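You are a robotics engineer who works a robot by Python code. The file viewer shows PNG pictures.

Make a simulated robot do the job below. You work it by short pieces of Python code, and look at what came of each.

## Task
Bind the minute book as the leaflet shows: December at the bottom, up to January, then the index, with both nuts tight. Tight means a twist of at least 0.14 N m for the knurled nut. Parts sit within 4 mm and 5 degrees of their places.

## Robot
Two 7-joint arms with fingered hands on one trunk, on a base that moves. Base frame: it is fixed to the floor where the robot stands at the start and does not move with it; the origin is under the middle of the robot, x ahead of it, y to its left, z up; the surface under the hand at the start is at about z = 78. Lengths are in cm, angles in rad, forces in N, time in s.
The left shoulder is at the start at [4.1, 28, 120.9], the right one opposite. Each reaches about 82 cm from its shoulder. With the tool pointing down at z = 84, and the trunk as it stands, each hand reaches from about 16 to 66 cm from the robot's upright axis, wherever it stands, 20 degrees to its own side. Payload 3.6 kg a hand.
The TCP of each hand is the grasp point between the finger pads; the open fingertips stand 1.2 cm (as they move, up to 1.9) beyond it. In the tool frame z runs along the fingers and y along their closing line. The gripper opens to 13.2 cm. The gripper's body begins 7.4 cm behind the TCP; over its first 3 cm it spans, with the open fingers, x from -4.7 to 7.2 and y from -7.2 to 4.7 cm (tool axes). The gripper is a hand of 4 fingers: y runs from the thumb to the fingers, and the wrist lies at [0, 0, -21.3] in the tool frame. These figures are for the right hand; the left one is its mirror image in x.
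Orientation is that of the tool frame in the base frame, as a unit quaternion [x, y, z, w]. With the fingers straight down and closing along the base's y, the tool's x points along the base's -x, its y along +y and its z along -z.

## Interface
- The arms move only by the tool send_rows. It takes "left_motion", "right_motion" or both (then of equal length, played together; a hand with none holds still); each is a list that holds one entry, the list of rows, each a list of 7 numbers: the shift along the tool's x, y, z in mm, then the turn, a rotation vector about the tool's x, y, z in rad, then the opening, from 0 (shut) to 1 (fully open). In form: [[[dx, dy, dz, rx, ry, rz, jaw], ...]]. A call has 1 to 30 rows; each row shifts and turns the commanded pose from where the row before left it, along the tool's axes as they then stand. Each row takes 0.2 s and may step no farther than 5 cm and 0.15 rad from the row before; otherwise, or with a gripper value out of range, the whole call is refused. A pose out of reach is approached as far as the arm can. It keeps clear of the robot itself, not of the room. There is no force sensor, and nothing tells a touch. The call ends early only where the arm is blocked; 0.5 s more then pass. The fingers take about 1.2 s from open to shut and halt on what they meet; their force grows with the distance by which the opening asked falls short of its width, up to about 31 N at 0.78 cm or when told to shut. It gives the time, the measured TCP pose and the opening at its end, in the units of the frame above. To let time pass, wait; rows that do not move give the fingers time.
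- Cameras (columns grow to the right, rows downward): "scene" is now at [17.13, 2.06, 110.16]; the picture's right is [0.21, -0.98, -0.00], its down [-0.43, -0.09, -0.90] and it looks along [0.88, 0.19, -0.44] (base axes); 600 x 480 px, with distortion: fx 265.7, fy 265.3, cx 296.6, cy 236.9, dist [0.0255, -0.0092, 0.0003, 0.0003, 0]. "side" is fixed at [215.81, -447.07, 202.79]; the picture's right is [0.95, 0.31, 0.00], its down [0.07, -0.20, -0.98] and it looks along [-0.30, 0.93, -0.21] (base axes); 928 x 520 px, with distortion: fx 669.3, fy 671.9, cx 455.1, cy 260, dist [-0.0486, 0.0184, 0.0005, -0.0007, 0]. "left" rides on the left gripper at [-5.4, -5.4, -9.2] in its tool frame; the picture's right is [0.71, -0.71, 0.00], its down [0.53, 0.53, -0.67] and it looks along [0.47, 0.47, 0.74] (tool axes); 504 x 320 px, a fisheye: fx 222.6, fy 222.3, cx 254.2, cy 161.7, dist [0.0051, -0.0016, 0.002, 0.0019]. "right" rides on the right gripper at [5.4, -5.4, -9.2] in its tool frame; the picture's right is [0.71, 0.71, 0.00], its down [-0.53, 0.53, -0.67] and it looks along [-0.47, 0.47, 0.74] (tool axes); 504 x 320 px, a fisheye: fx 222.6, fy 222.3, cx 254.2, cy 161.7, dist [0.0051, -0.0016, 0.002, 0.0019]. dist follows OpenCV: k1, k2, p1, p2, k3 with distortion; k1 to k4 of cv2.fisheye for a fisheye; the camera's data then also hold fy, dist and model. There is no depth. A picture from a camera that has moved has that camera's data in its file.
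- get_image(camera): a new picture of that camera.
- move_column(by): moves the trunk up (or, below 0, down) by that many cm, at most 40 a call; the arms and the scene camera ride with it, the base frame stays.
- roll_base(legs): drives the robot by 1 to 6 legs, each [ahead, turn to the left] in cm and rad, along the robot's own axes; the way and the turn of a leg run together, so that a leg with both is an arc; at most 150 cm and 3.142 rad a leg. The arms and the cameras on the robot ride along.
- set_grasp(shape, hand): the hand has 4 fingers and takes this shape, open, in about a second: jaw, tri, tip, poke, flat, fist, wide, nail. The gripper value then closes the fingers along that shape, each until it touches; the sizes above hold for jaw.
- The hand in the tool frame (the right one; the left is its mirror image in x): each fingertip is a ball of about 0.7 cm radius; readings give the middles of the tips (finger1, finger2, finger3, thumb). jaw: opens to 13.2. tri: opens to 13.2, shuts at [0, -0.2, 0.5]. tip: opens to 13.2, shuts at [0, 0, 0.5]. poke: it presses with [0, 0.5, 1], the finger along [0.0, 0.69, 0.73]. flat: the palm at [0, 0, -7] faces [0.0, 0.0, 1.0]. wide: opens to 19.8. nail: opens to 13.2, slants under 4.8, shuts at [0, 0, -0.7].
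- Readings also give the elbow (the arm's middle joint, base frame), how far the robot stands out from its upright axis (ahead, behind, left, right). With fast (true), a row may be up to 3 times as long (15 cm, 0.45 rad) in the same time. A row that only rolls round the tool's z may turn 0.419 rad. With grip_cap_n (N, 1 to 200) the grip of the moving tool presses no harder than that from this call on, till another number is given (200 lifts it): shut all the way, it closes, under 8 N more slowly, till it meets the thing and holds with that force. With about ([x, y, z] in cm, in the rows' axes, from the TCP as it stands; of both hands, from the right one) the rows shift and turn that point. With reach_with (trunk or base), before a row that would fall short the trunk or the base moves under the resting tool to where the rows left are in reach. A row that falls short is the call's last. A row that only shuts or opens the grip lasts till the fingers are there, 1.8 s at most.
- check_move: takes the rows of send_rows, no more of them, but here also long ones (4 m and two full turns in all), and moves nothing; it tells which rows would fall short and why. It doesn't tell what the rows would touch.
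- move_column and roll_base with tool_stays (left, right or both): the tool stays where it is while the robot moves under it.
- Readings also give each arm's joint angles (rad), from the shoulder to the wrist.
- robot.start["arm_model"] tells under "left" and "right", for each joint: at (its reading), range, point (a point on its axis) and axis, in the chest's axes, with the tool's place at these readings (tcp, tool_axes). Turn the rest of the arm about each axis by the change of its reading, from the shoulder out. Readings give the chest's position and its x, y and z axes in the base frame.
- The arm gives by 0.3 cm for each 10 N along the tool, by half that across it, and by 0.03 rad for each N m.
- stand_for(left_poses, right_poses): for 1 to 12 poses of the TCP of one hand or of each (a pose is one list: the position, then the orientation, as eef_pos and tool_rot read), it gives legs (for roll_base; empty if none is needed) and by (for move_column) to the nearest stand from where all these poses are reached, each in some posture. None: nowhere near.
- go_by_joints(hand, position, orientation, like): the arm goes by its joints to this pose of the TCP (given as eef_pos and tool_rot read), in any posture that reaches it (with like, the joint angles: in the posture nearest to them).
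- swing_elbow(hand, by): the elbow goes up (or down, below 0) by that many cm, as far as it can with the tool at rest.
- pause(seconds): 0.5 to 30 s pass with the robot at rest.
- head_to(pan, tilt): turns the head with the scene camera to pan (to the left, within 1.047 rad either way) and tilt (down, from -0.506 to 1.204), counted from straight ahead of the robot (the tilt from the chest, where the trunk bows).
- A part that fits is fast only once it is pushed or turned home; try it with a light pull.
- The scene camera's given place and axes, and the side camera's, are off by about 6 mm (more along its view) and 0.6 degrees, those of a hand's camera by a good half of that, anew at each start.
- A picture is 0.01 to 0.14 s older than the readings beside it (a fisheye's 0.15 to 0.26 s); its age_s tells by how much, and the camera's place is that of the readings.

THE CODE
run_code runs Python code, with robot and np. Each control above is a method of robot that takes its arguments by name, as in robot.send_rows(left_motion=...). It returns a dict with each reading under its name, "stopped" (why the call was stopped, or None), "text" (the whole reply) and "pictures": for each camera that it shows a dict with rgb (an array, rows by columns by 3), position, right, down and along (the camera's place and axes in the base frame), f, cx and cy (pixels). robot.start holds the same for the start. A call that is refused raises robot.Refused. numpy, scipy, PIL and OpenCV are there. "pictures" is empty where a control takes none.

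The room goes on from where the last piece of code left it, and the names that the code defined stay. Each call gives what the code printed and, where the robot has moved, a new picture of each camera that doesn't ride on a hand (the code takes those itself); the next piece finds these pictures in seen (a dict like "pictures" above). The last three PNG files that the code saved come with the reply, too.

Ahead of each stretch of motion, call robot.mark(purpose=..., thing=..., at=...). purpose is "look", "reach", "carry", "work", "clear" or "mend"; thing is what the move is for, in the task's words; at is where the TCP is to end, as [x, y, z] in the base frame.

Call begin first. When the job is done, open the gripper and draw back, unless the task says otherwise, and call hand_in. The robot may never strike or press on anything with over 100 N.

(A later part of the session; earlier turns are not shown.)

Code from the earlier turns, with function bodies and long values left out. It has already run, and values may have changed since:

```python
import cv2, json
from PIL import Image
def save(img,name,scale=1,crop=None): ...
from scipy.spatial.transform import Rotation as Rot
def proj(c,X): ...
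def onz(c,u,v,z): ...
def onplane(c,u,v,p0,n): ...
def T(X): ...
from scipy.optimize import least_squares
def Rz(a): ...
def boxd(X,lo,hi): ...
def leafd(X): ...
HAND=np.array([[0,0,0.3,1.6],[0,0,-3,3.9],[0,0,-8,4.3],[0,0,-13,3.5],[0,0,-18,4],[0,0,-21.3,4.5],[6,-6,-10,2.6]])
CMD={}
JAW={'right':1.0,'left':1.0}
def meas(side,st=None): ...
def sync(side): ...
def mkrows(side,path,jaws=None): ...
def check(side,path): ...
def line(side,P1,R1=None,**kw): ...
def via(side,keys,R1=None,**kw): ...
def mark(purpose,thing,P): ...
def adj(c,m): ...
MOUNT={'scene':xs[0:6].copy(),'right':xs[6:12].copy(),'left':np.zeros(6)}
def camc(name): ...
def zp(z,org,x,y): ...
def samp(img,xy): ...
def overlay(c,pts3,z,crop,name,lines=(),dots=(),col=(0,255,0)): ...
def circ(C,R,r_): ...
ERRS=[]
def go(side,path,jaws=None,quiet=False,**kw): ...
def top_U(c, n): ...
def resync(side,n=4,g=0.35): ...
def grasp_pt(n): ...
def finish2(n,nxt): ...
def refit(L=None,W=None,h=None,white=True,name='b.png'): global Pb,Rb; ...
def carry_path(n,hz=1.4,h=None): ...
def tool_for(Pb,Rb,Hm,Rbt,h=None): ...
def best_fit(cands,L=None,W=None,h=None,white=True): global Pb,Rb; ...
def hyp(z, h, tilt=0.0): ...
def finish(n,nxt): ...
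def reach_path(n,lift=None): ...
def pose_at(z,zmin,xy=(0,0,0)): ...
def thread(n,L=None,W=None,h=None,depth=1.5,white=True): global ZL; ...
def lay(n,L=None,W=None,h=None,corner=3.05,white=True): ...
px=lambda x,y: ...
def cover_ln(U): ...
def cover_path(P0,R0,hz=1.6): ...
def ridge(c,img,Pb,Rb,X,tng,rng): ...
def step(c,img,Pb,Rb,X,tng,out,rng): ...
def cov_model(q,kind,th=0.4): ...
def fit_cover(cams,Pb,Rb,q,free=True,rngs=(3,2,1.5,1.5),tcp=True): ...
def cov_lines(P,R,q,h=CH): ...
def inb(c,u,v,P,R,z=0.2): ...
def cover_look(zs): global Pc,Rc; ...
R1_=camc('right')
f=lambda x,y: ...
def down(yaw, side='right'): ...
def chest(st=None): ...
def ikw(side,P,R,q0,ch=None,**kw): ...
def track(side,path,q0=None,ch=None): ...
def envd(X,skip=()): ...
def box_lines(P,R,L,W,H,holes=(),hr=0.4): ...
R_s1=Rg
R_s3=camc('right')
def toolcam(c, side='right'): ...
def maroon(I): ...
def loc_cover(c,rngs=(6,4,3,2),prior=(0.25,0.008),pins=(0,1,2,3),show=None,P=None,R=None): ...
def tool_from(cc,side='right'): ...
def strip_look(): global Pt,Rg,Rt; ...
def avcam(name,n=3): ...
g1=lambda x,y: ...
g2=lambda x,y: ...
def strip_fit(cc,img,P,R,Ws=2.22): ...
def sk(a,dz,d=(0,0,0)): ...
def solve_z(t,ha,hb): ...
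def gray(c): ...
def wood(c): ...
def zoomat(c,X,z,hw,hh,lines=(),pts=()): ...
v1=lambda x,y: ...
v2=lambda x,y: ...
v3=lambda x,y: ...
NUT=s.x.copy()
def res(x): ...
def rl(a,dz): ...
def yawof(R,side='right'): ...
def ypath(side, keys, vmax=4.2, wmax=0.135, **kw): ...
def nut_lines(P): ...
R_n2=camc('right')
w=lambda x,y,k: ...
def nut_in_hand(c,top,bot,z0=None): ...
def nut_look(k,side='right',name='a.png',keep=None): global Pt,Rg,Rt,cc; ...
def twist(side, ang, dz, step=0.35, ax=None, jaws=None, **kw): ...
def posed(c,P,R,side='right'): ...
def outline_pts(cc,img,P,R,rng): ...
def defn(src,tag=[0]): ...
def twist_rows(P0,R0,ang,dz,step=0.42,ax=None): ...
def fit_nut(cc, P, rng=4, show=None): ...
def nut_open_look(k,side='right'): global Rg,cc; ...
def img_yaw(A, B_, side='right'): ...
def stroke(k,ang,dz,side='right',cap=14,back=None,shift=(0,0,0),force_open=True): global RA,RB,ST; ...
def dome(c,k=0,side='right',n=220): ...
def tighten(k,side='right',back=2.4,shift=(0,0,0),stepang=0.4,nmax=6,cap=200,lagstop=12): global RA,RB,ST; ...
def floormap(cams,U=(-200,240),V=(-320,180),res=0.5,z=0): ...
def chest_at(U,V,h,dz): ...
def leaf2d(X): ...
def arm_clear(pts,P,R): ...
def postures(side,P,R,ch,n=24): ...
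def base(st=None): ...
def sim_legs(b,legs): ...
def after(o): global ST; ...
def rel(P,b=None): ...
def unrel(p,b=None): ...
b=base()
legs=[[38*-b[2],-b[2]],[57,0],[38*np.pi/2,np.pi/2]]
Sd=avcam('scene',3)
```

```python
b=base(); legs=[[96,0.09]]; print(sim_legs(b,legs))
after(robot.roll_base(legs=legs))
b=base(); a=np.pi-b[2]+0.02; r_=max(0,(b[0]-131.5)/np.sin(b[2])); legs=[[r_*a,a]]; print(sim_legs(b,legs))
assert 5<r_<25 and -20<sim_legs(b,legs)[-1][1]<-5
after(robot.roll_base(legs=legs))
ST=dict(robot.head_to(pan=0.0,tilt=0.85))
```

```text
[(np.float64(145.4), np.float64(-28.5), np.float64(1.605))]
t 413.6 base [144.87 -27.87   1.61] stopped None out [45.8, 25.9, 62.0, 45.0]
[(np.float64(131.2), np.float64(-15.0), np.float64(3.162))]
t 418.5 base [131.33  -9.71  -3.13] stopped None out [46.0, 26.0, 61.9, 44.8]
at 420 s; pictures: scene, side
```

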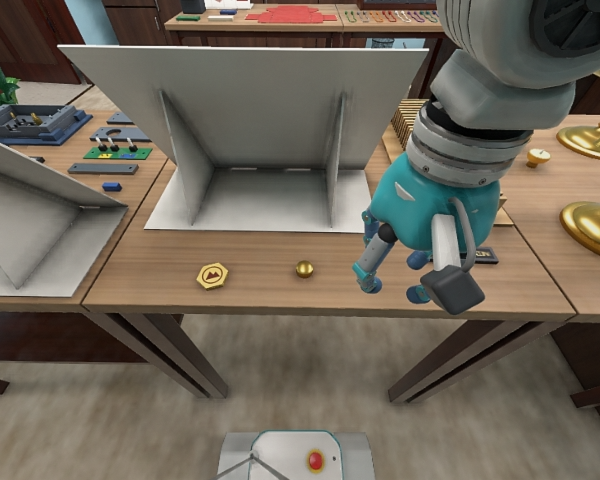

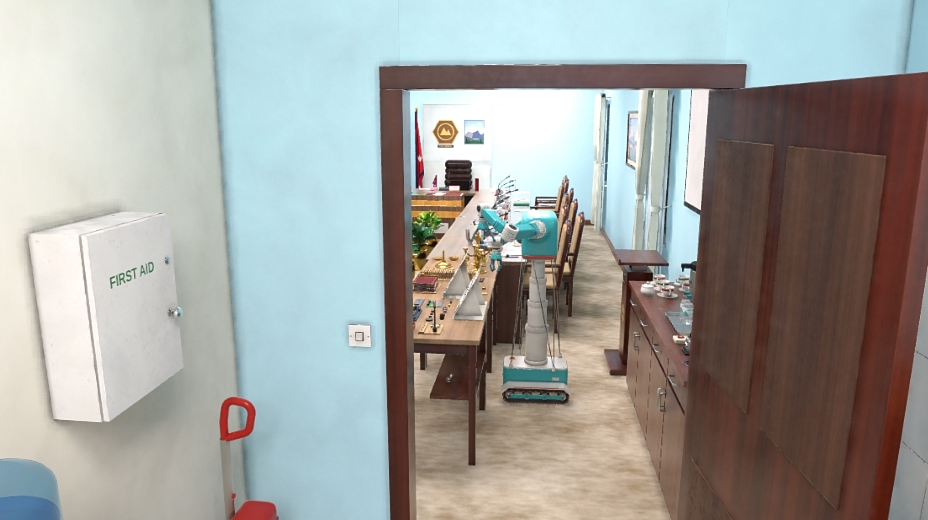

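```python
Sb=avcam('scene',5); Rb_=avcam('right',4); Lb=avcam('left',4)
EM0=onz(Sb,212,276,78.8); N2=onz(Sb,304,269,79); print(EM0,N2,Sb['position'])
a=zoomat(Sb,EM0,16,22,20); print(zoomat.org); b=zoomat(Sb,N2,16,20,20); print(zoomat.org)
Image.fromarray(np.hstack([a,b])).save('a.png'); save(Rb_['rgb'],'b.png',2.3); save(Lb['rgb'],'c.png',2)
print(ST['left_joint angles'],ST['right_joint angles'],yawof(CMD['left'][1],'left'),yawof(CMD['right'][1]))
```

```text
[ 93.81 -22.51  78.8 ] [92.54 -8.41 79.  ] [115.94  -9.39 113.55]
(np.int64(190), np.int64(256))
(np.int64(284), np.int64(249))
[1.079, 1.342, -0.506, 1.976, -1.335, 2.009, -0.649] [0.817, 0.539, -1.141, 2.072, 0.976, -1.744, 1.016] 2.3644829832055834 -0.2658725583510799
at 420 s; pictures: a.png, b.png, c.png
```

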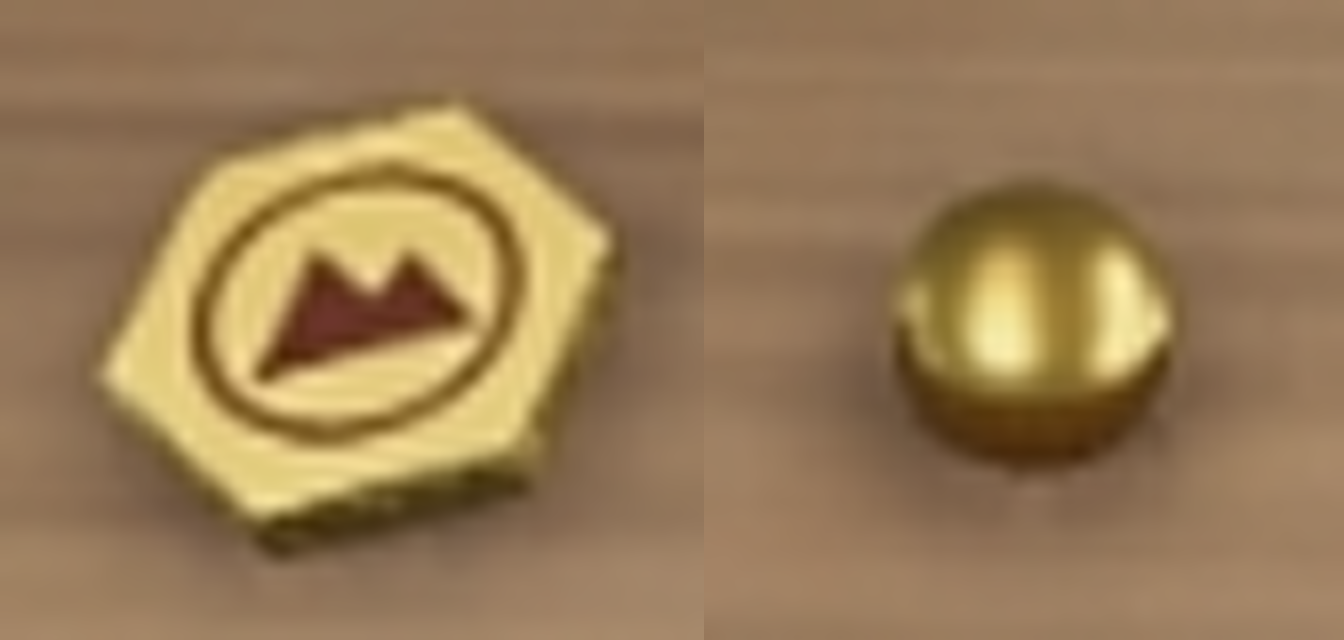

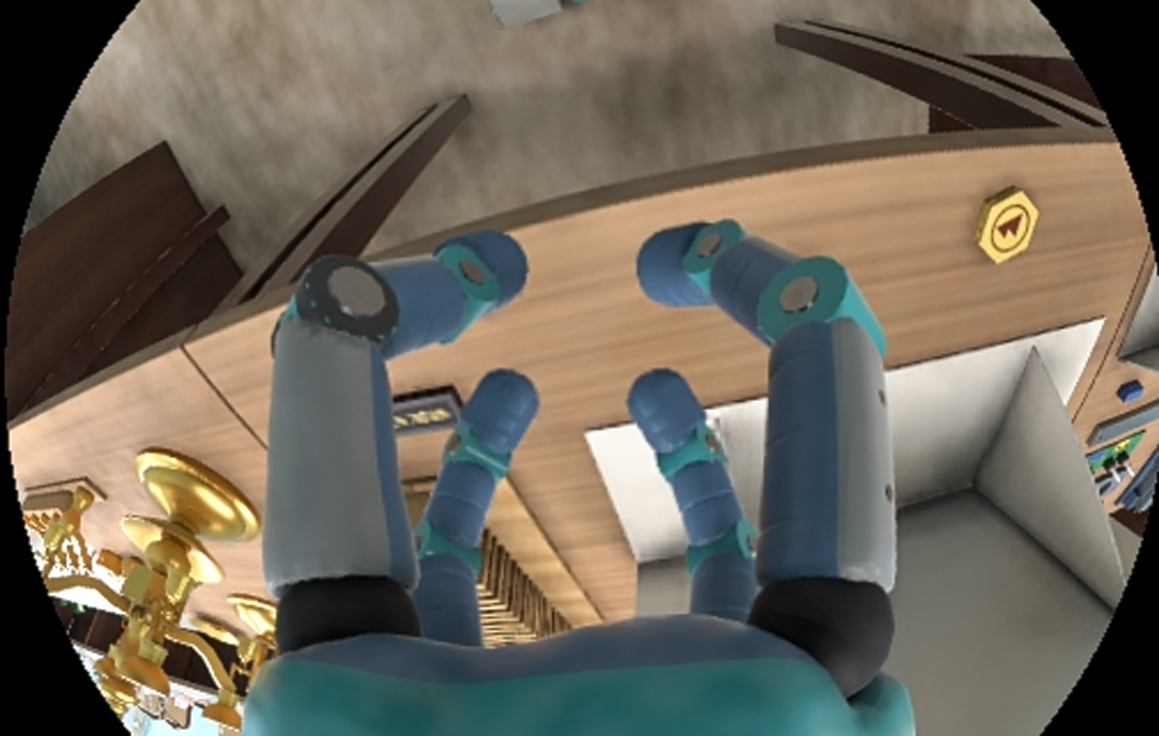

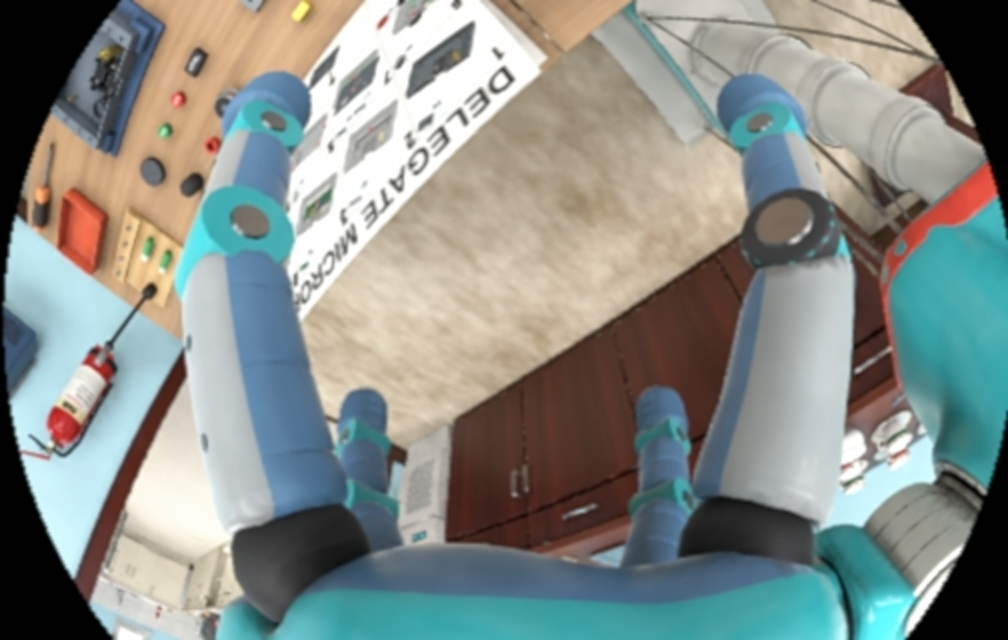

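```python
def hexpts(R_): return np.array([[R_*np.cos(a),R_*np.sin(a),0] for a in np.arange(6)*np.pi/3])   # x: logo's right, y: logo's up
g=lambda x,y:zp(16,(190,256),x,y)
topS=[g(613,243),g(457,100),g(220,160),g(100,378),g(257,520),g(520,452)]; botS={4:g(275,555),5:g(530,492),0:g(620,277)}
def res(x):
    u,v,yaw,R_,H=x; V=hexpts(R_)@Rz(yaw).T+[u,v,78.1]
    return np.r_[(proj(Sb,V+[0,0,H])-topS).ravel(),np.concatenate([proj(Sb,V[k])[0]-p for k,p in botS.items()])]
s=least_squares(res,[93.8,-22.5,1.7,2.3,0.6]); print(s.x.round(3),s.fun.std().round(2)); EM=s.x.copy()
def hex_lines(P,R,R_,H):
    V=hexpts(R_); rim=np.concatenate([np.linspace(V[i],V[(i+1)%6],5) for i in range(6)]); return [P+(rim+[0,0,z])@R.T for z in(H,0)]
Pe=np.array([EM[0],EM[1],78.1])
a=zoomat(Rb_,Pe,14,25,25,hex_lines(Pe,Rz(EM[2]),EM[3],EM[4])[:1])
# leaflet: FROM ABOVE panel, straightened
tl=np.array([0.494,0,0.869]); g_=np.linspace(0,1,700); Vv,Tt=np.meshgrid(-28.5-8.5*g_,9.0-8.5*g_); X=np.array([66,0,78.])+Tt[...,None]*tl+Vv[...,None]*[0,1,0]
ims=[]
for c in (R_s3,R1_):
    ims.append(np.clip(samp(c['rgb'].astype(float),proj(c,X.reshape(-1,3)).reshape(700,700,2)),0,255).astype(np.uint8))
Image.fromarray(np.hstack([a]+ims[:1])).save('a.png'); Image.fromarray(ims[1]).save('b.png')
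print('2nd leaflet corner',onz(Lb,270,33,104.3).round(1),onz(Lb,152,158,104.3).round(1),'1st',onz(Sb,58,45,104.3).round(1),onz(Sb,428,49,104.3).round(1),'struts',onz(Sb,191,225,78.4).round(1),onz(Sb,335,227,78.4).round(1))
```

```text
[ 93.54 -22.56   1.9    2.4    0.67] 0.25
2nd leaflet corner [ 92.8 -41.7 104.3] [ 92.8 -67.9 104.3] 1st [ 78.  -38.  104.3] [ 78.8   5.5 104.3] struts [ 82.7 -28.8  78.4] [83.  -2.7 78.4]
at 420 s; pictures: a.png, b.png
```

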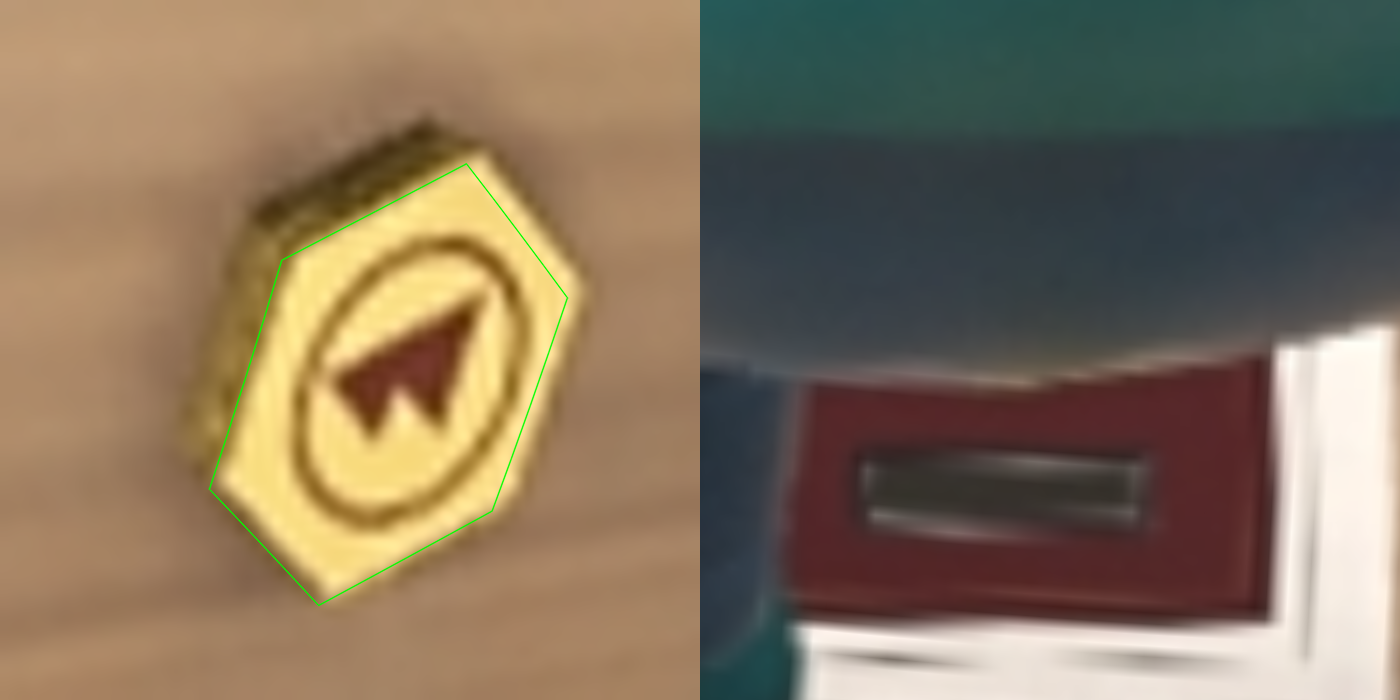

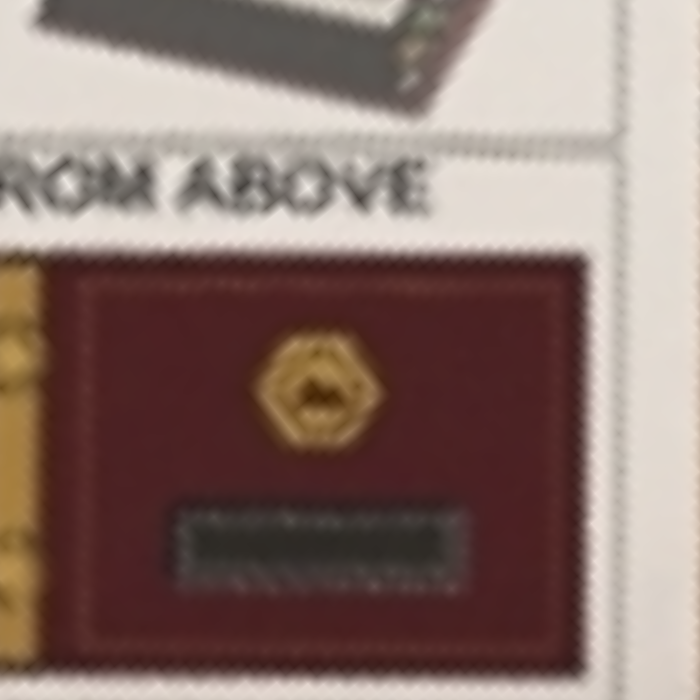

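```python
def fresh(side,n=3):
    global ST
    ST=dict(robot.pause(seconds=0.5)); return avcam(side,n)
def envd(X,skip=()):
    return {'table':boxd(X,[36.8,-126,70],[99,120,78.1]),'leaf':leafd(X),'leaf2':boxd(X,[78,-90,78],[96,-41,104.4]),'strut':np.minimum(boxd(X,[68,-29.3,78],[83,-28.3,90]),boxd(X,[68,-3.2,78],[83,-2.2,90])),'lamp':boxd(X,[70,33,78],[95,58,113]),
         'div':boxd(X,[41,14.5,78],[82.5,27,84.3]),'stack':boxd(X,[42.1,-23.5,78],[58.1,0.2,85.1]),'nuts':boxd(X,[42.5,-3.2,78],[57.7,-0.5,87.4])}
def hand_clear(side,path,thr=4):
    m={}; H=HAND.copy()
    if side=='left': H[:,0]*=-1
    for (P,R),(q,e,pts) in zip(path,track(side,path)):
        X=H[:,:3]@R.T+P; a=np.linspace(0,1,8)[:,None]; A=np.vstack([pts[1]+a*(pts[3]-pts[1]),pts[3]+a*(pts[5]-pts[3])])
        for k,v in envd(X[1:]).items(): m['h_'+k]=min(m.get('h_'+k,99),(v-H[1:,3]).min())
        for k,v in envd(A).items(): m['a_'+k]=min(m.get('a_'+k,99),(v-6).min())
    return {k:round(float(v),1) for k,v in m.items() if v<thr}
N2=np.array([92.55,-8.4,78.1]); P0,R0=CMD['right']
pa=ypath('right',[(N2+[3,3,11],0.15),(N2+[0.3,0.3,7],0.25),(N2+[0,0,4.8],0.27)],vmax=3.6,rampout=(0.4,0.7))
print(len(pa),check('right',pa),hand_clear('right',pa))
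mark('reach','second knurled nut',N2+[0,0,1.35])
go('right',pa,jaws=0.33)
Rg=fresh('right'); t=toolcam(Rg); Pn=CMD['right'][1].T@(N2-CMD['right'][0]); print(Pn)
def nut_lines_t(p): return [circ(np.array(p,float),np.eye(3),NUT[3]),circ(np.array(p,float)-[0,0,NUT[4]],np.eye(3),NUT[3])]
a=zoomat(t,Pn-[0,0,0.7],14,35,30,nut_lines_t(Pn)); print(zoomat.org); Image.fromarray(a).save('a.png')
Sp=avcam('scene',4); overlay(Sp,[],12,(420,235,510,275),'b.png');
```

```text
7 every row is in reach {'h_table': 3.9, 'a_lamp': 3.9}
t 421.5 rows 7 TCP [92.61 -8.61 82.84] err [ 0.06 -0.21 -0.06] [ 4.  3. -3.] w 4.32 q [ 0.94  0.21 -1.25  1.39  0.94 -1.48  0.53] elbow [102.  18. 109.] stopped None
[0.  0.  4.8]
(np.int64(217), np.int64(83))
at 422 s; pictures: scene, side, a.png, b.png
```

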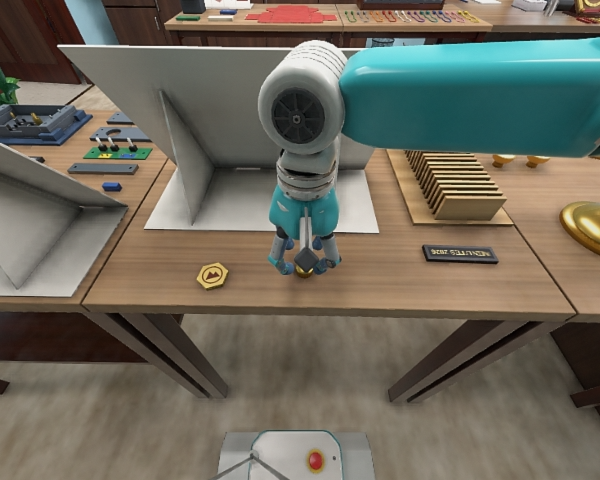

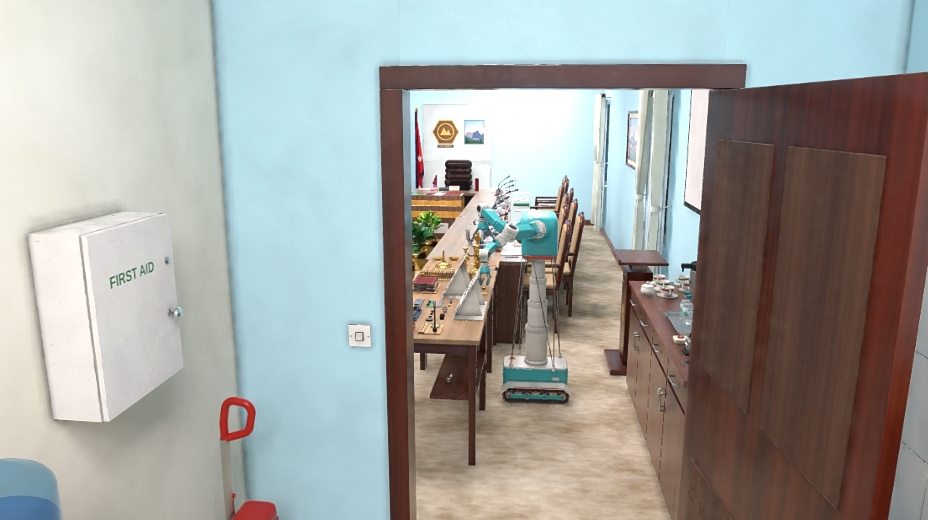

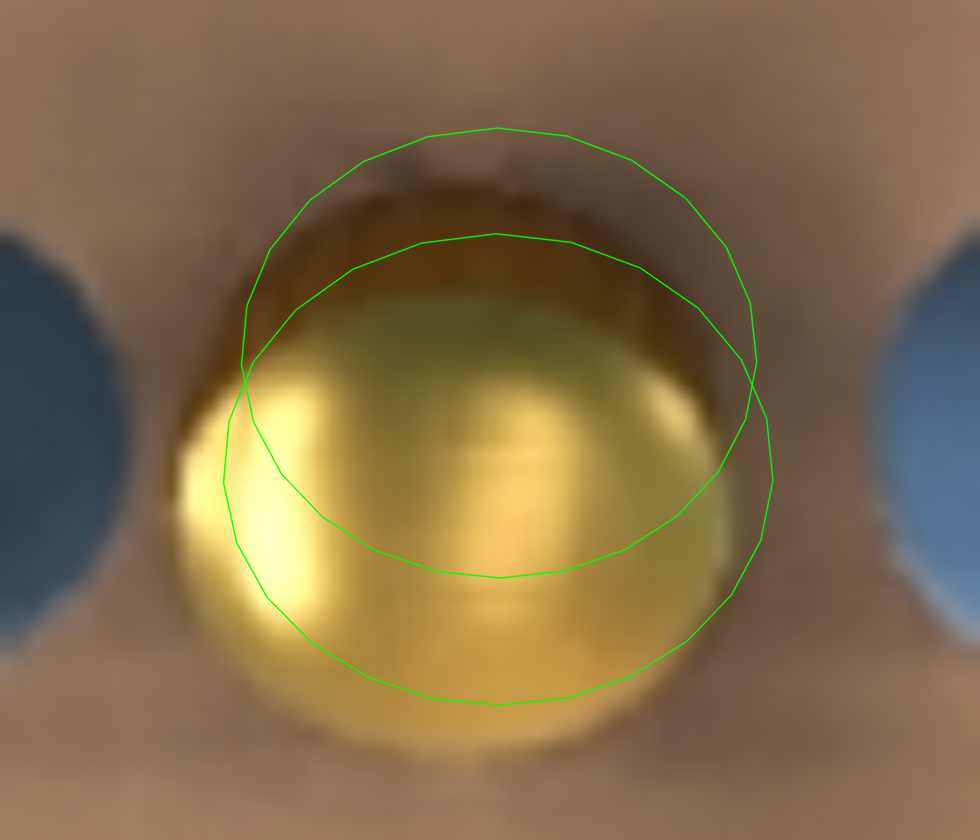

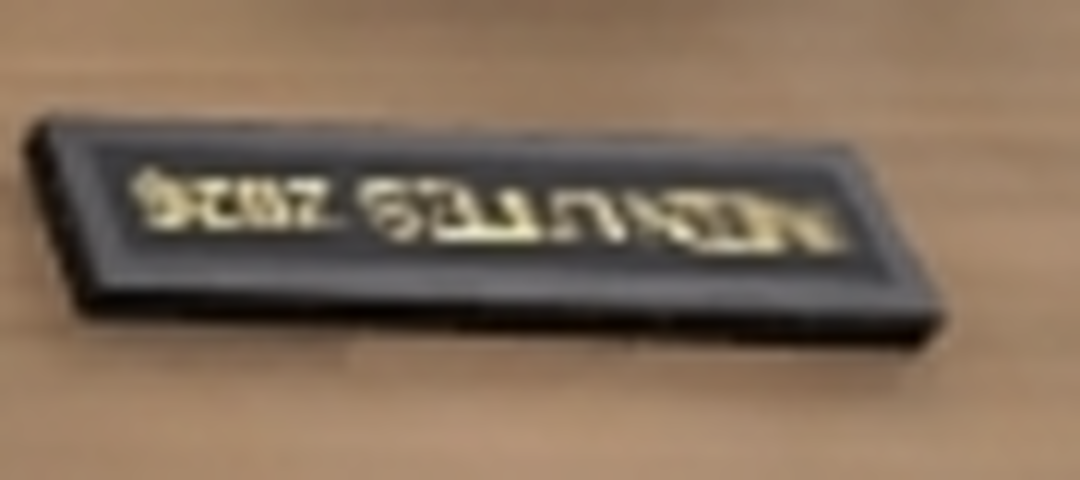

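```python
g=lambda x,y:zp(12,(420,235),x,y)
obs=[((1,-1,1),g(48,118)),((-1,-1,1),g(850,143)),((-1,1,1),g(945,315)),((1,1,1),g(97,288)),((1,-1,0),g(25,142)),((1,1,0),g(78,318)),((-1,1,0),g(915,348))]
def res(x):
    u,v,yaw,L,W,H=x; return np.concatenate([proj(Sp,np.array([u,v,78.1])+Rz(yaw)@[a*L/2,b*W/2,c*H])[0]-p for (a,b,c),p in obs])
s=least_squares(res,[89,16.5,-1.57,11,3,0.5]); print('plate',s.x.round(3),s.fun.std().round(2)); PL=s.x.copy()
g=lambda x,y:zp(14,(217,83),x,y)
n=nut_in_hand(Rg,[g(*p) for p in[(175,500),(215,400),(330,312),(455,288),(580,320),(690,405),(732,530),(690,660),(580,735),(460,757),(320,725),(215,630)]],[g(*p) for p in[(235,300),(330,212),(455,181),(580,215),(680,305)]],4.65)
P0,R0=CMD['right']; PN=P0+R0@(n-[-0.06,0.11,1.38]); print(PN)
go('right',[(PN+[0,0,1.9],R0),(PN+[0,0,0.6],R0),(PN,R0)],jaws=[0.32,0.31,0.30])
Rg2=fresh('right'); Image.fromarray(np.hstack([overlay(c,[],8,(215,100,295,185),None) for c in(R_n2,Rg2)])).save('a.png')
```

```text
plate [88.84 17.08 -1.61 10.92  2.95  0.7 ] 0.24
[-0.3   0.01  4.65] 0.02
[92.45 -8.16 79.63]
t 423.1 rows 3 TCP [92.51 -8.29 79.47] err [ 0.06 -0.13 -0.16] [ 2.  4. -3.] w 3.75 q [ 0.9   0.18 -1.28  1.3   0.9  -1.4   0.49] elbow [103.  18. 108.] stopped None
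at 424 s; pictures: scene, side, a.png
```

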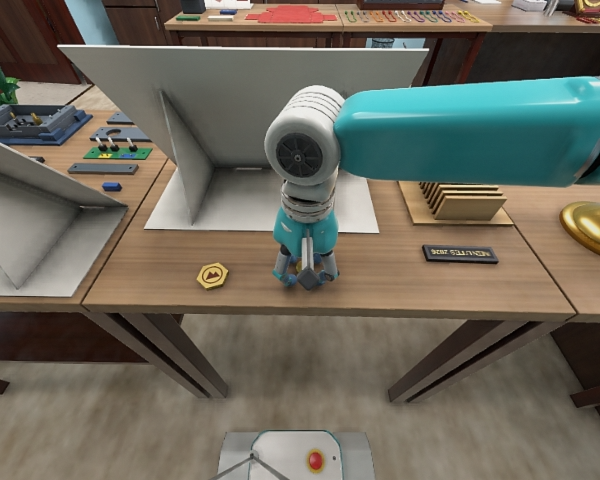

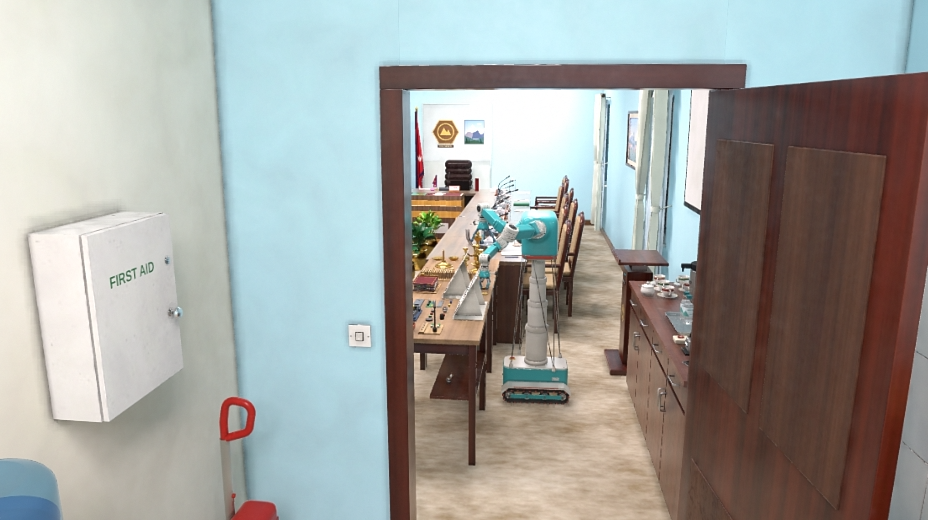

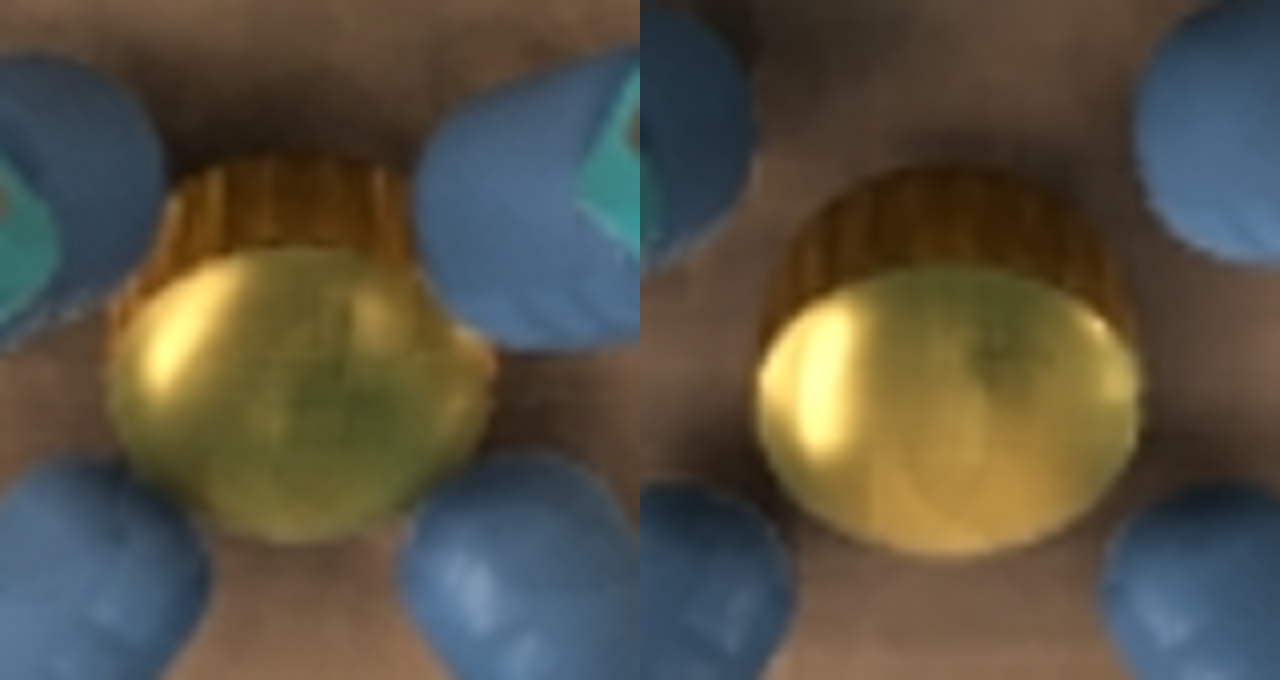

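```python
def go2(pl,pr,jl=None,jr=None,**kw):
    global ST
    n=max(len(pl),len(pr)); pad=lambda p,s:(list(p) or [CMD[s]])+[(list(p) or [CMD[s]])[-1]]*(n-max(1,len(p)))
    pj=lambda j:j if j is None or np.isscalar(j) else list(j)+[j[-1]]*(n-len(j))
    pl,pr=pad(pl,'left'),pad(pr,'right'); rl_,rr=mkrows('left',pl,pj(jl)),mkrows('right',pr,pj(jr))
    for i in range(0,n,30):
        o=robot.send_rows(left_motion=[rl_[i:i+30]],right_motion=[rr[i:i+30]],**kw); ST=dict(o)
        if o['stopped']: break
    for s,p,r_ in(('left',pl,rl_),('right',pr,rr)):
        JAW[s]=r_[-1][6]; CMD[s]=(np.array(p[-1][0],float),p[-1][1]); P,R=meas(s); er=Rot.from_matrix(R@CMD[s][1].T).as_rotvec(); ERRS.append((s,P-CMD[s][0],er))
        print(s,'t',o['t'],'TCP',P.round(2),'err',(P-CMD[s][0]).round(2),(er*1000).round(),'w',o[s+'_width'],'q',np.round(o[s+'_joint angles'],2),'elbow',T(o[s+'_elbow']).round(0),o['stopped'])
    if o['stopped']: print(o['text']); sync('left'); sync('right'); raise RuntimeError('stopped')
print(JAW)
PN,R0=CMD['right']
pr=via('right',[(PN+[0,0,3],0),(PN+[2,2.5,8],0.3),(unrel([31,-12,91]),1)],vmax=3.2,ramp=(0.25,0.6))
YE=EM[2]-np.pi/2; turnL=YE-yawof(CMD['left'][1],'left'); Pe=np.array([EM[0],EM[1],78.1])
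pl=ypath('left',[([97.5,-36,118],0.2*turnL),([97.5,-27,108],0.55*turnL),(Pe+[1.5,-0.5,17],0.9*turnL),(Pe+[0,0,8],turnL),(Pe+[0,0,4.8],turnL)],vmax=4.2,rampout=(0.4,0.7))
print(len(pl),len(pr),check('left',pl),hand_clear('left',pl,6),track('left',pl)[-1][0].round(2))
```

```text
{'right': 0.3, 'left': 1.0}
20 9 every row is in reach {'h_table': 3.9, 'a_leaf2': 0.0} [ 0.86  0.57 -1.27  1.7  -2.16  1.42 -2.34]
at 424 s; pictures: scene, side
```

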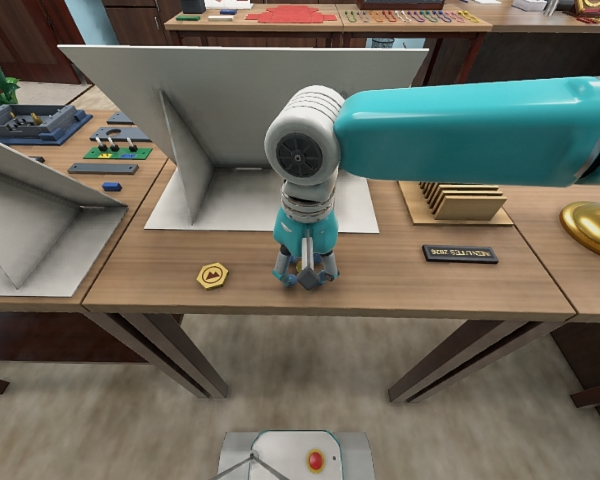

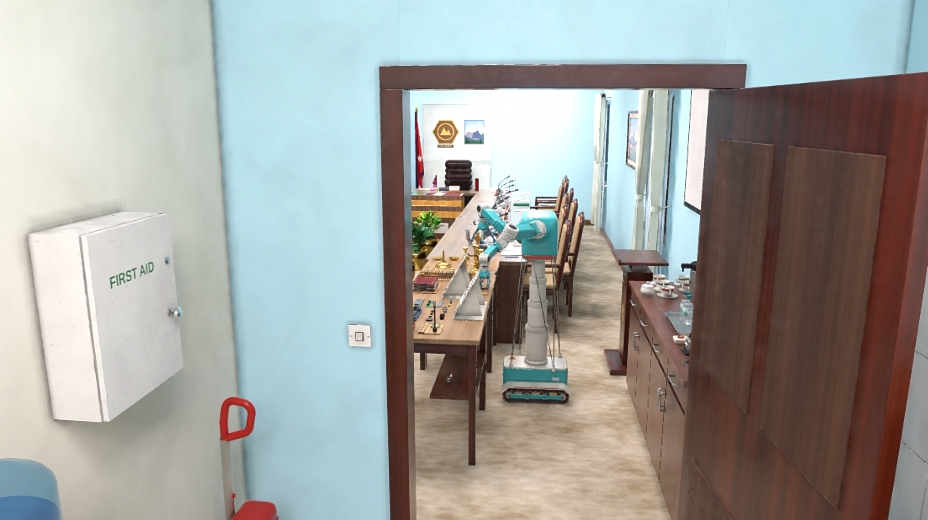

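```python
YE=EM[2]-np.pi/2+2*np.pi/3; turnL=YE-yawof(CMD['left'][1],'left'); print(turnL)
pl=ypath('left',[([96,-36,118],0.2*turnL),([96.5,-27,108],0.55*turnL),(Pe+[1.2,-0.5,17],0.9*turnL),(Pe+[0,0,8],turnL),(Pe+[0,0,4.8],turnL)],vmax=4.2,rampout=(0.4,0.7))
def l2(pts):
    a=np.linspace(0,1,20)[:,None]; A=np.vstack([pts[1]+a*(pts[3]-pts[1]),pts[3]+a*(pts[5]-pts[3])]); return boxd(A,[80,-90,78],[93.8,-41.5,104.4]).min()-6
tr=track('left',pl+[(Pe+[0,0,1.2],pl[-1][1])]); print(len(pl),check('left',pl),[round(l2(p),1) for q,e,p in tr],tr[-1][0].round(2),tr[-1][2][3].round(0))
ps=postures('left',Pe+[0,0,1.2],pl[-1][1],chest(),40); print(sorted([(int(p[3][2]),int(p[3][1]),int(p[3][0]),round(l2(p),1)) for q,p in ps]))
```

```text
0.05407999805294583
14 every row is in reach [np.float64(24.4), np.float64(23.1), np.float64(21.2), np.float64(19.1), np.float64(16.9), np.float64(14.6), np.float64(12.5), np.float64(10.5), np.float64(8.8), np.float64(6.6), np.float64(4.5), np.float64(2.9), np.float64(2.1), np.float64(1.9), np.float64(2.0)] [ 0.8   0.52 -1.27  1.6  -2.22  1.37 -0.3 ] [106. -48. 108.]
[(96, -32, 120, np.float64(11.8)), (97, -27, 121, np.float64(12.6)), (97, -27, 121, np.float64(12.6)), (97, -27, 121, np.float64(12.7)), (98, -25, 122, np.float64(12.8)), (98, -25, 122, np.float64(12.8)), (98, -25, 122, np.float64(12.9)), (98, -25, 122, np.float64(12.9)), (98, -25, 122, np.float64(12.9)), (98, -25, 122, np.float64(12.9)), (98, -25, 122, np.float64(12.9)), (98, -25, 122, np.float64(12.9)), (99, -42, 114, np.float64(7.7)), (100, -44, 112, np.float64(6.4)), (100, -44, 112, np.float64(6.5)), (104, -46, 109, np.float64(4.1)), (111, -47, 102, np.float64(1.2)), (112, -47, 102, np.float64(1.2)), (114, -46, 101, np.float64(1.5)), (114, -46, 101, np.float64(1.5)), (116, -46, 99, np.float64(2.3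))]
at 424 s; pictures: scene, side
```

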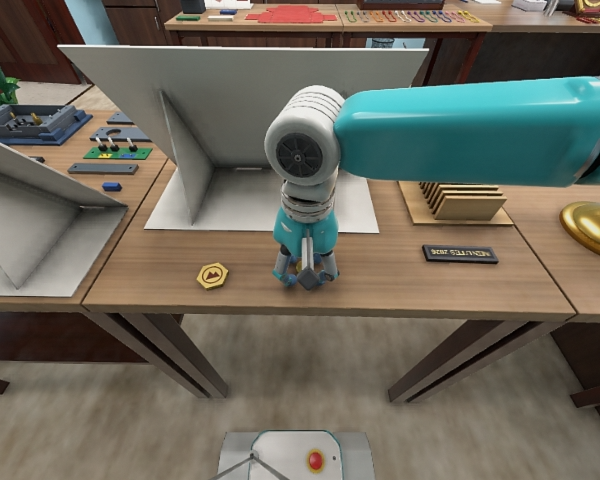

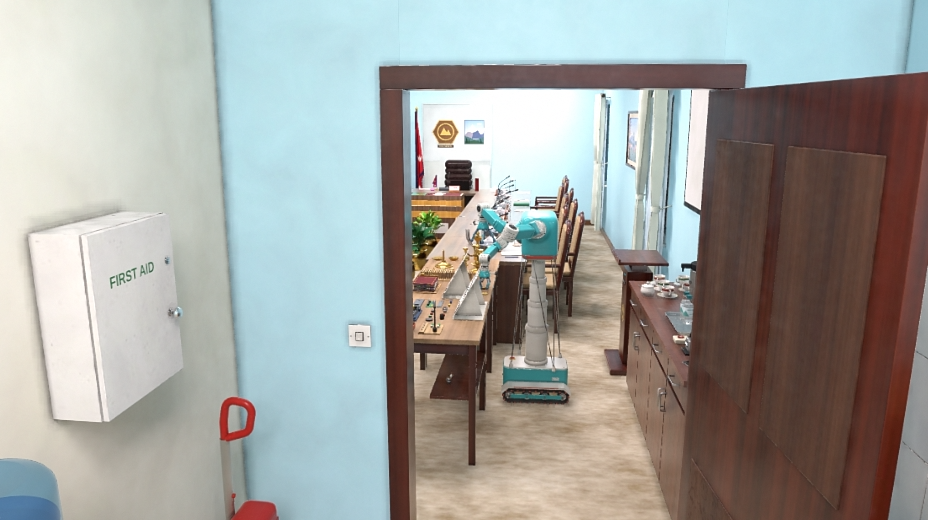

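```python
go('right',[CMD['right']],jaws=0.0,grip_cap_n=16); print(ST['right_fingertips']); assert 1.9<ST['right_width']<2.9
R_m3=camc('right')
pl=ypath('left',[([96,-36,118],0.2*turnL),([96.5,-27,108],0.55*turnL),(Pe+[1.0,-0.4,17],0.9*turnL),(Pe+[0,0,9.5],turnL)],vmax=4.2,rampout=(0.4,0.7))
mark('reach','emblem',Pe+[0,0,1.15])
go2(pl,pr,jl=list(np.linspace(1,0.42,len(pl))),jr=0.0)
L1=fresh('left'); R_m4=avcam('right',2); Sq=avcam('scene',2)
print('elbow room',l2(np.array([[0,0,0],track('left',[CMD['left']])[0][2][1],[0,0,0],T(ST['left_elbow']),[0,0,0],CMD['left'][0]+[0,0,21.3]])))
overlay(L1,[],2.4,(20,0,490,320),'a.png',hex_lines(Pe,Rz(EM[2]),EM[3],EM[4])[:1])
Image.fromarray(np.hstack([overlay(c,[],8,(215,100,295,185),None) for c in(R_m3,R_m4)])).save('b.png')
```

```text
t 425.1 rows 1 TCP [92.53 -8.27 79.45] err [ 0.08 -0.11 -0.18] [ 2.  4. -3.] w 1.99 q [ 0.9   0.18 -1.28  1.3   0.9  -1.4   0.49] elbow [103.  18. 108.] stopped None
[[1.53, -0.01, 0.52], [0.05, 1.67, 0.55], [-1.67, -0.07, 0.5], [-0.02, -1.59, 0.41]]
left t 428.9 TCP [ 93.64 -22.6   87.59] err [ 0.1  -0.05 -0.01] [-2. -2. -2.] w 5.5 q [ 1.03  0.65 -1.37  1.82 -2.01  1.4  -0.14] elbow [102. -50. 115.] None
right t 428.9 TCP [100.35   1.83  90.86] err [ 0.12 -0.15 -0.14] [ 2.  4. -3.] w 2.02 q [ 0.85  0.6  -1.18  2.09  1.   -1.69  0.76] elbow [104.  31. 111.] None
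elbow room 3.9801470651369932
at 429 s; pictures: scene, side, a.png, b.png
```

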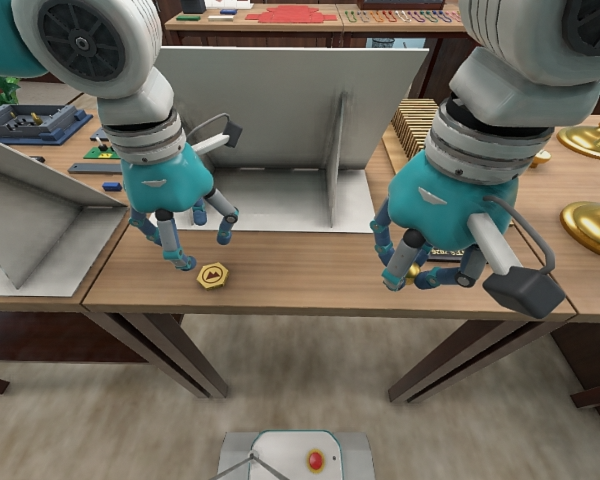

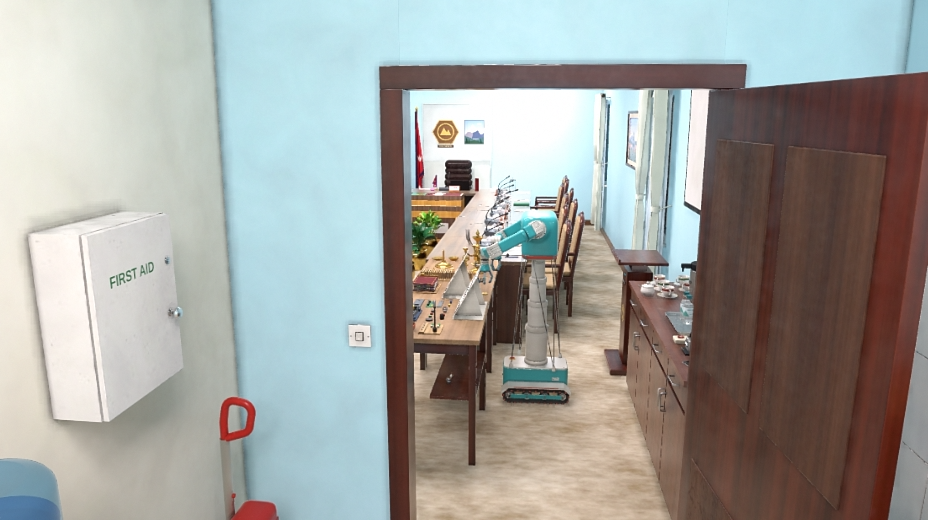

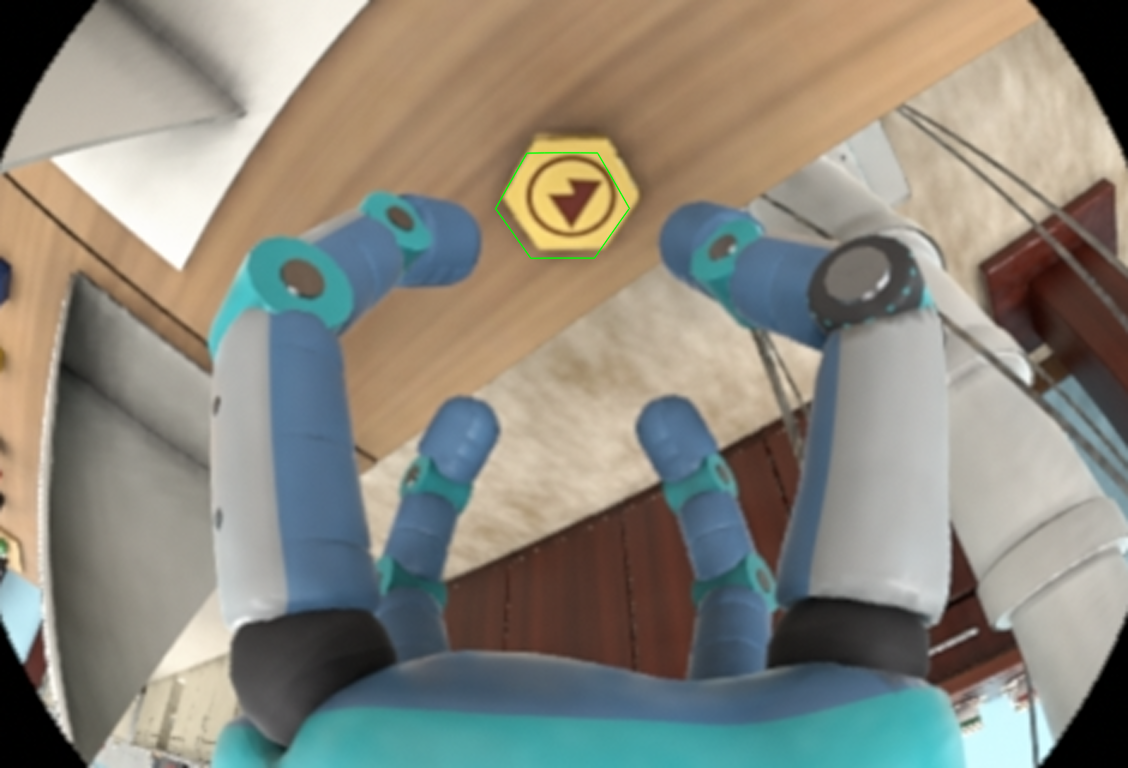

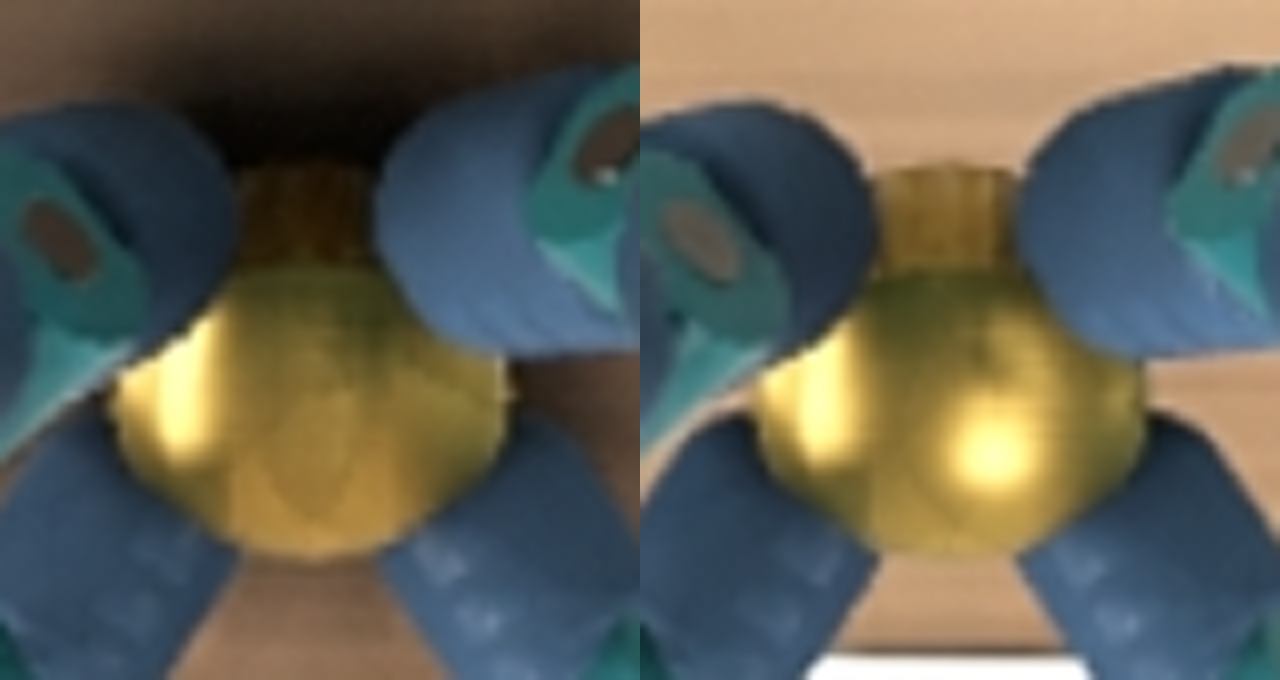

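```python
f=lambda x,y:zp(2.4,(20,0),x,y)
print('edge',[onplane(L1,*f(*p),[0,-41.7,0],[0,1,0]).round(1).tolist() for p in[(78,272),(50,450),(48,600),(62,720)]],[onplane(Sb,*p,[0,-41.7,0],[0,1,0]).round(1).tolist() for p in[(127,206),(2,144)]])
tR=toolcam(R_s1); MOUNT['left']=np.zeros(6); tL=toolcam(L1,'left')
# mirror of the right picture, resampled as the nominal left camera would have it
gR=R_s1['rgb'].astype(np.float32); gL=L1['rgb'].astype(np.float32)
pts=[(119,430,'a'),(871,432,'b'),(291,384,'a'),(737,341,'b'),(360,625,'c'),(645,625,'d'),(287,705,'c'),(720,692,'d'),(765,830,'d'),(280,845,'c'),(140,900,'a'),(870,900,'b')]
planes={'a':([0.7,0,0],[1,0,0]),'b':([0,-0.7,0],[0,1,0]),'c':([0,-0.5,0],[0,1,0]),'d':([0.5,0,0],[1,0,0])}
Xs=[];ps=[]
gRb=cv2.GaussianBlur(gR,(0,0),0.8)
for x,y,k in pts:
    p=np.array(zp(3.5,(110,0),x,y)); X=onplane(tR,*p,*planes[k]); Xm=X*[-1,1,1]; pl_=proj(tL,Xm)[0]; hw=9
    tm=cv2.getRectSubPix(gRb,(2*hw+1,2*hw+1),tuple(map(float,p)))[:,::-1].copy(); im=cv2.getRectSubPix(gL,(2*hw+25,2*hw+25),tuple(map(float,pl_)))
    def ft(I): 
        s_=I.sum(2)+20; return np.dstack([(I[...,2]-I[...,0])/s_,(I[...,1]-I[...,0])/s_,np.log(s_)*0.12]).astype(np.float32)
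    up=lambda I:cv2.resize(ft(I),None,fx=5,fy=5,interpolation=cv2.INTER_CUBIC)
    r_=cv2.matchTemplate(up(im),up(tm),cv2.TM_CCOEFF_NORMED); j,i=np.unravel_index(r_.argmax(),r_.shape); d=np.array([i,j])/5-12
    print(X.round(1),'dist %.1f'%np.linalg.norm(X-tR['position']),d.round(1),round(float(r_.max()),2))
    if r_.max()>0.8: Xs.append(Xm); ps.append(pl_+d)
Xs=np.array(Xs); ps=np.array(ps)
Rc_=CMD['left'][1]; Pm,Rm=meas('left'); Pw=(CMD['left'][0]+Pm)/2
Ein=Rc_.T@(Pe+[0,0,EM[4]]-Pw); eo=np.array(f(570,195))
def res(m):
    c=adj(tL,m); return np.r_[(proj(c,Xs)-ps).ravel()/0.7,(proj(c,Ein)[0]-eo)/2.0,m[:3]/0.3,m[3:]/0.006]
s=least_squares(res,np.zeros(6),loss='soft_l1'); print(s.x.round(4).tolist(),s.fun.round(1)); ML=s.x.copy()
```

```text
edge [[77.7, -41.7, 78.6], [82.7, -41.7, 87.2], [85.8, -41.7, 92.8], [88.0, -41.7, 96.8]] [[78.6, -41.7, 79.2], [89.3, -41.7, 98.0]]
[ 0.7 -5.3 -3.8] dist 7.2 [ 12.  -10.4] 0.65
[ 5.3 -0.7 -3.8] dist 7.0 [ -3. -12.] 0.99
[ 0.7 -4.  -1.4] dist 9.2 [ 9.  -9.6] 0.96
[ 4.6 -0.7 -1.1] dist 9.2 [  0.4 -10.2] 0.94
[-2.7 -0.5 -0.5] dist 12.7 [ 4.8 -4.6] 0.95
[ 0.5  2.9 -0.4] dist 12.9 [ 1.6 -5. ] 0.89
[-4.7 -0.5 -1.1] dist 13.8 [ 7.  -3.4] 0.94
[ 0.5  5.1 -0.6] dist 14.3 [ 0.  -2.6] 0.98
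[ 0.5  5.7 -3.3] dist 13.3 [ 0.2 -0.4] 0.94
[-4.  -0.5 -4.1] dist 11.6 [ 6.6 -1. ] 0.81
[ 0.7 -3.8 -7.4] dist 5.2 [12.  -4.6] 0.88
[ 3.9 -0.7 -7.5] dist 5.0 [-2.4  1. ] 0.98
[-0.2021, 0.2364, 0.5124, -0.0036, 0.0019, 0.0039] [ 1.5  0.9 -2.3  0.1  0.5  0.2  0.1  0.1 -0.2  1.3 -2.3 -0.2  0.7 -0.4 -0.1 -1.1  0.4 -1.8 11.1  1.9 -1.4 -1.1 -0.8  0.8 -0.7  0.8  1.7 -0.6  0.3
  0.7]
at 429 s; pictures: none, as the robot has not moved
```

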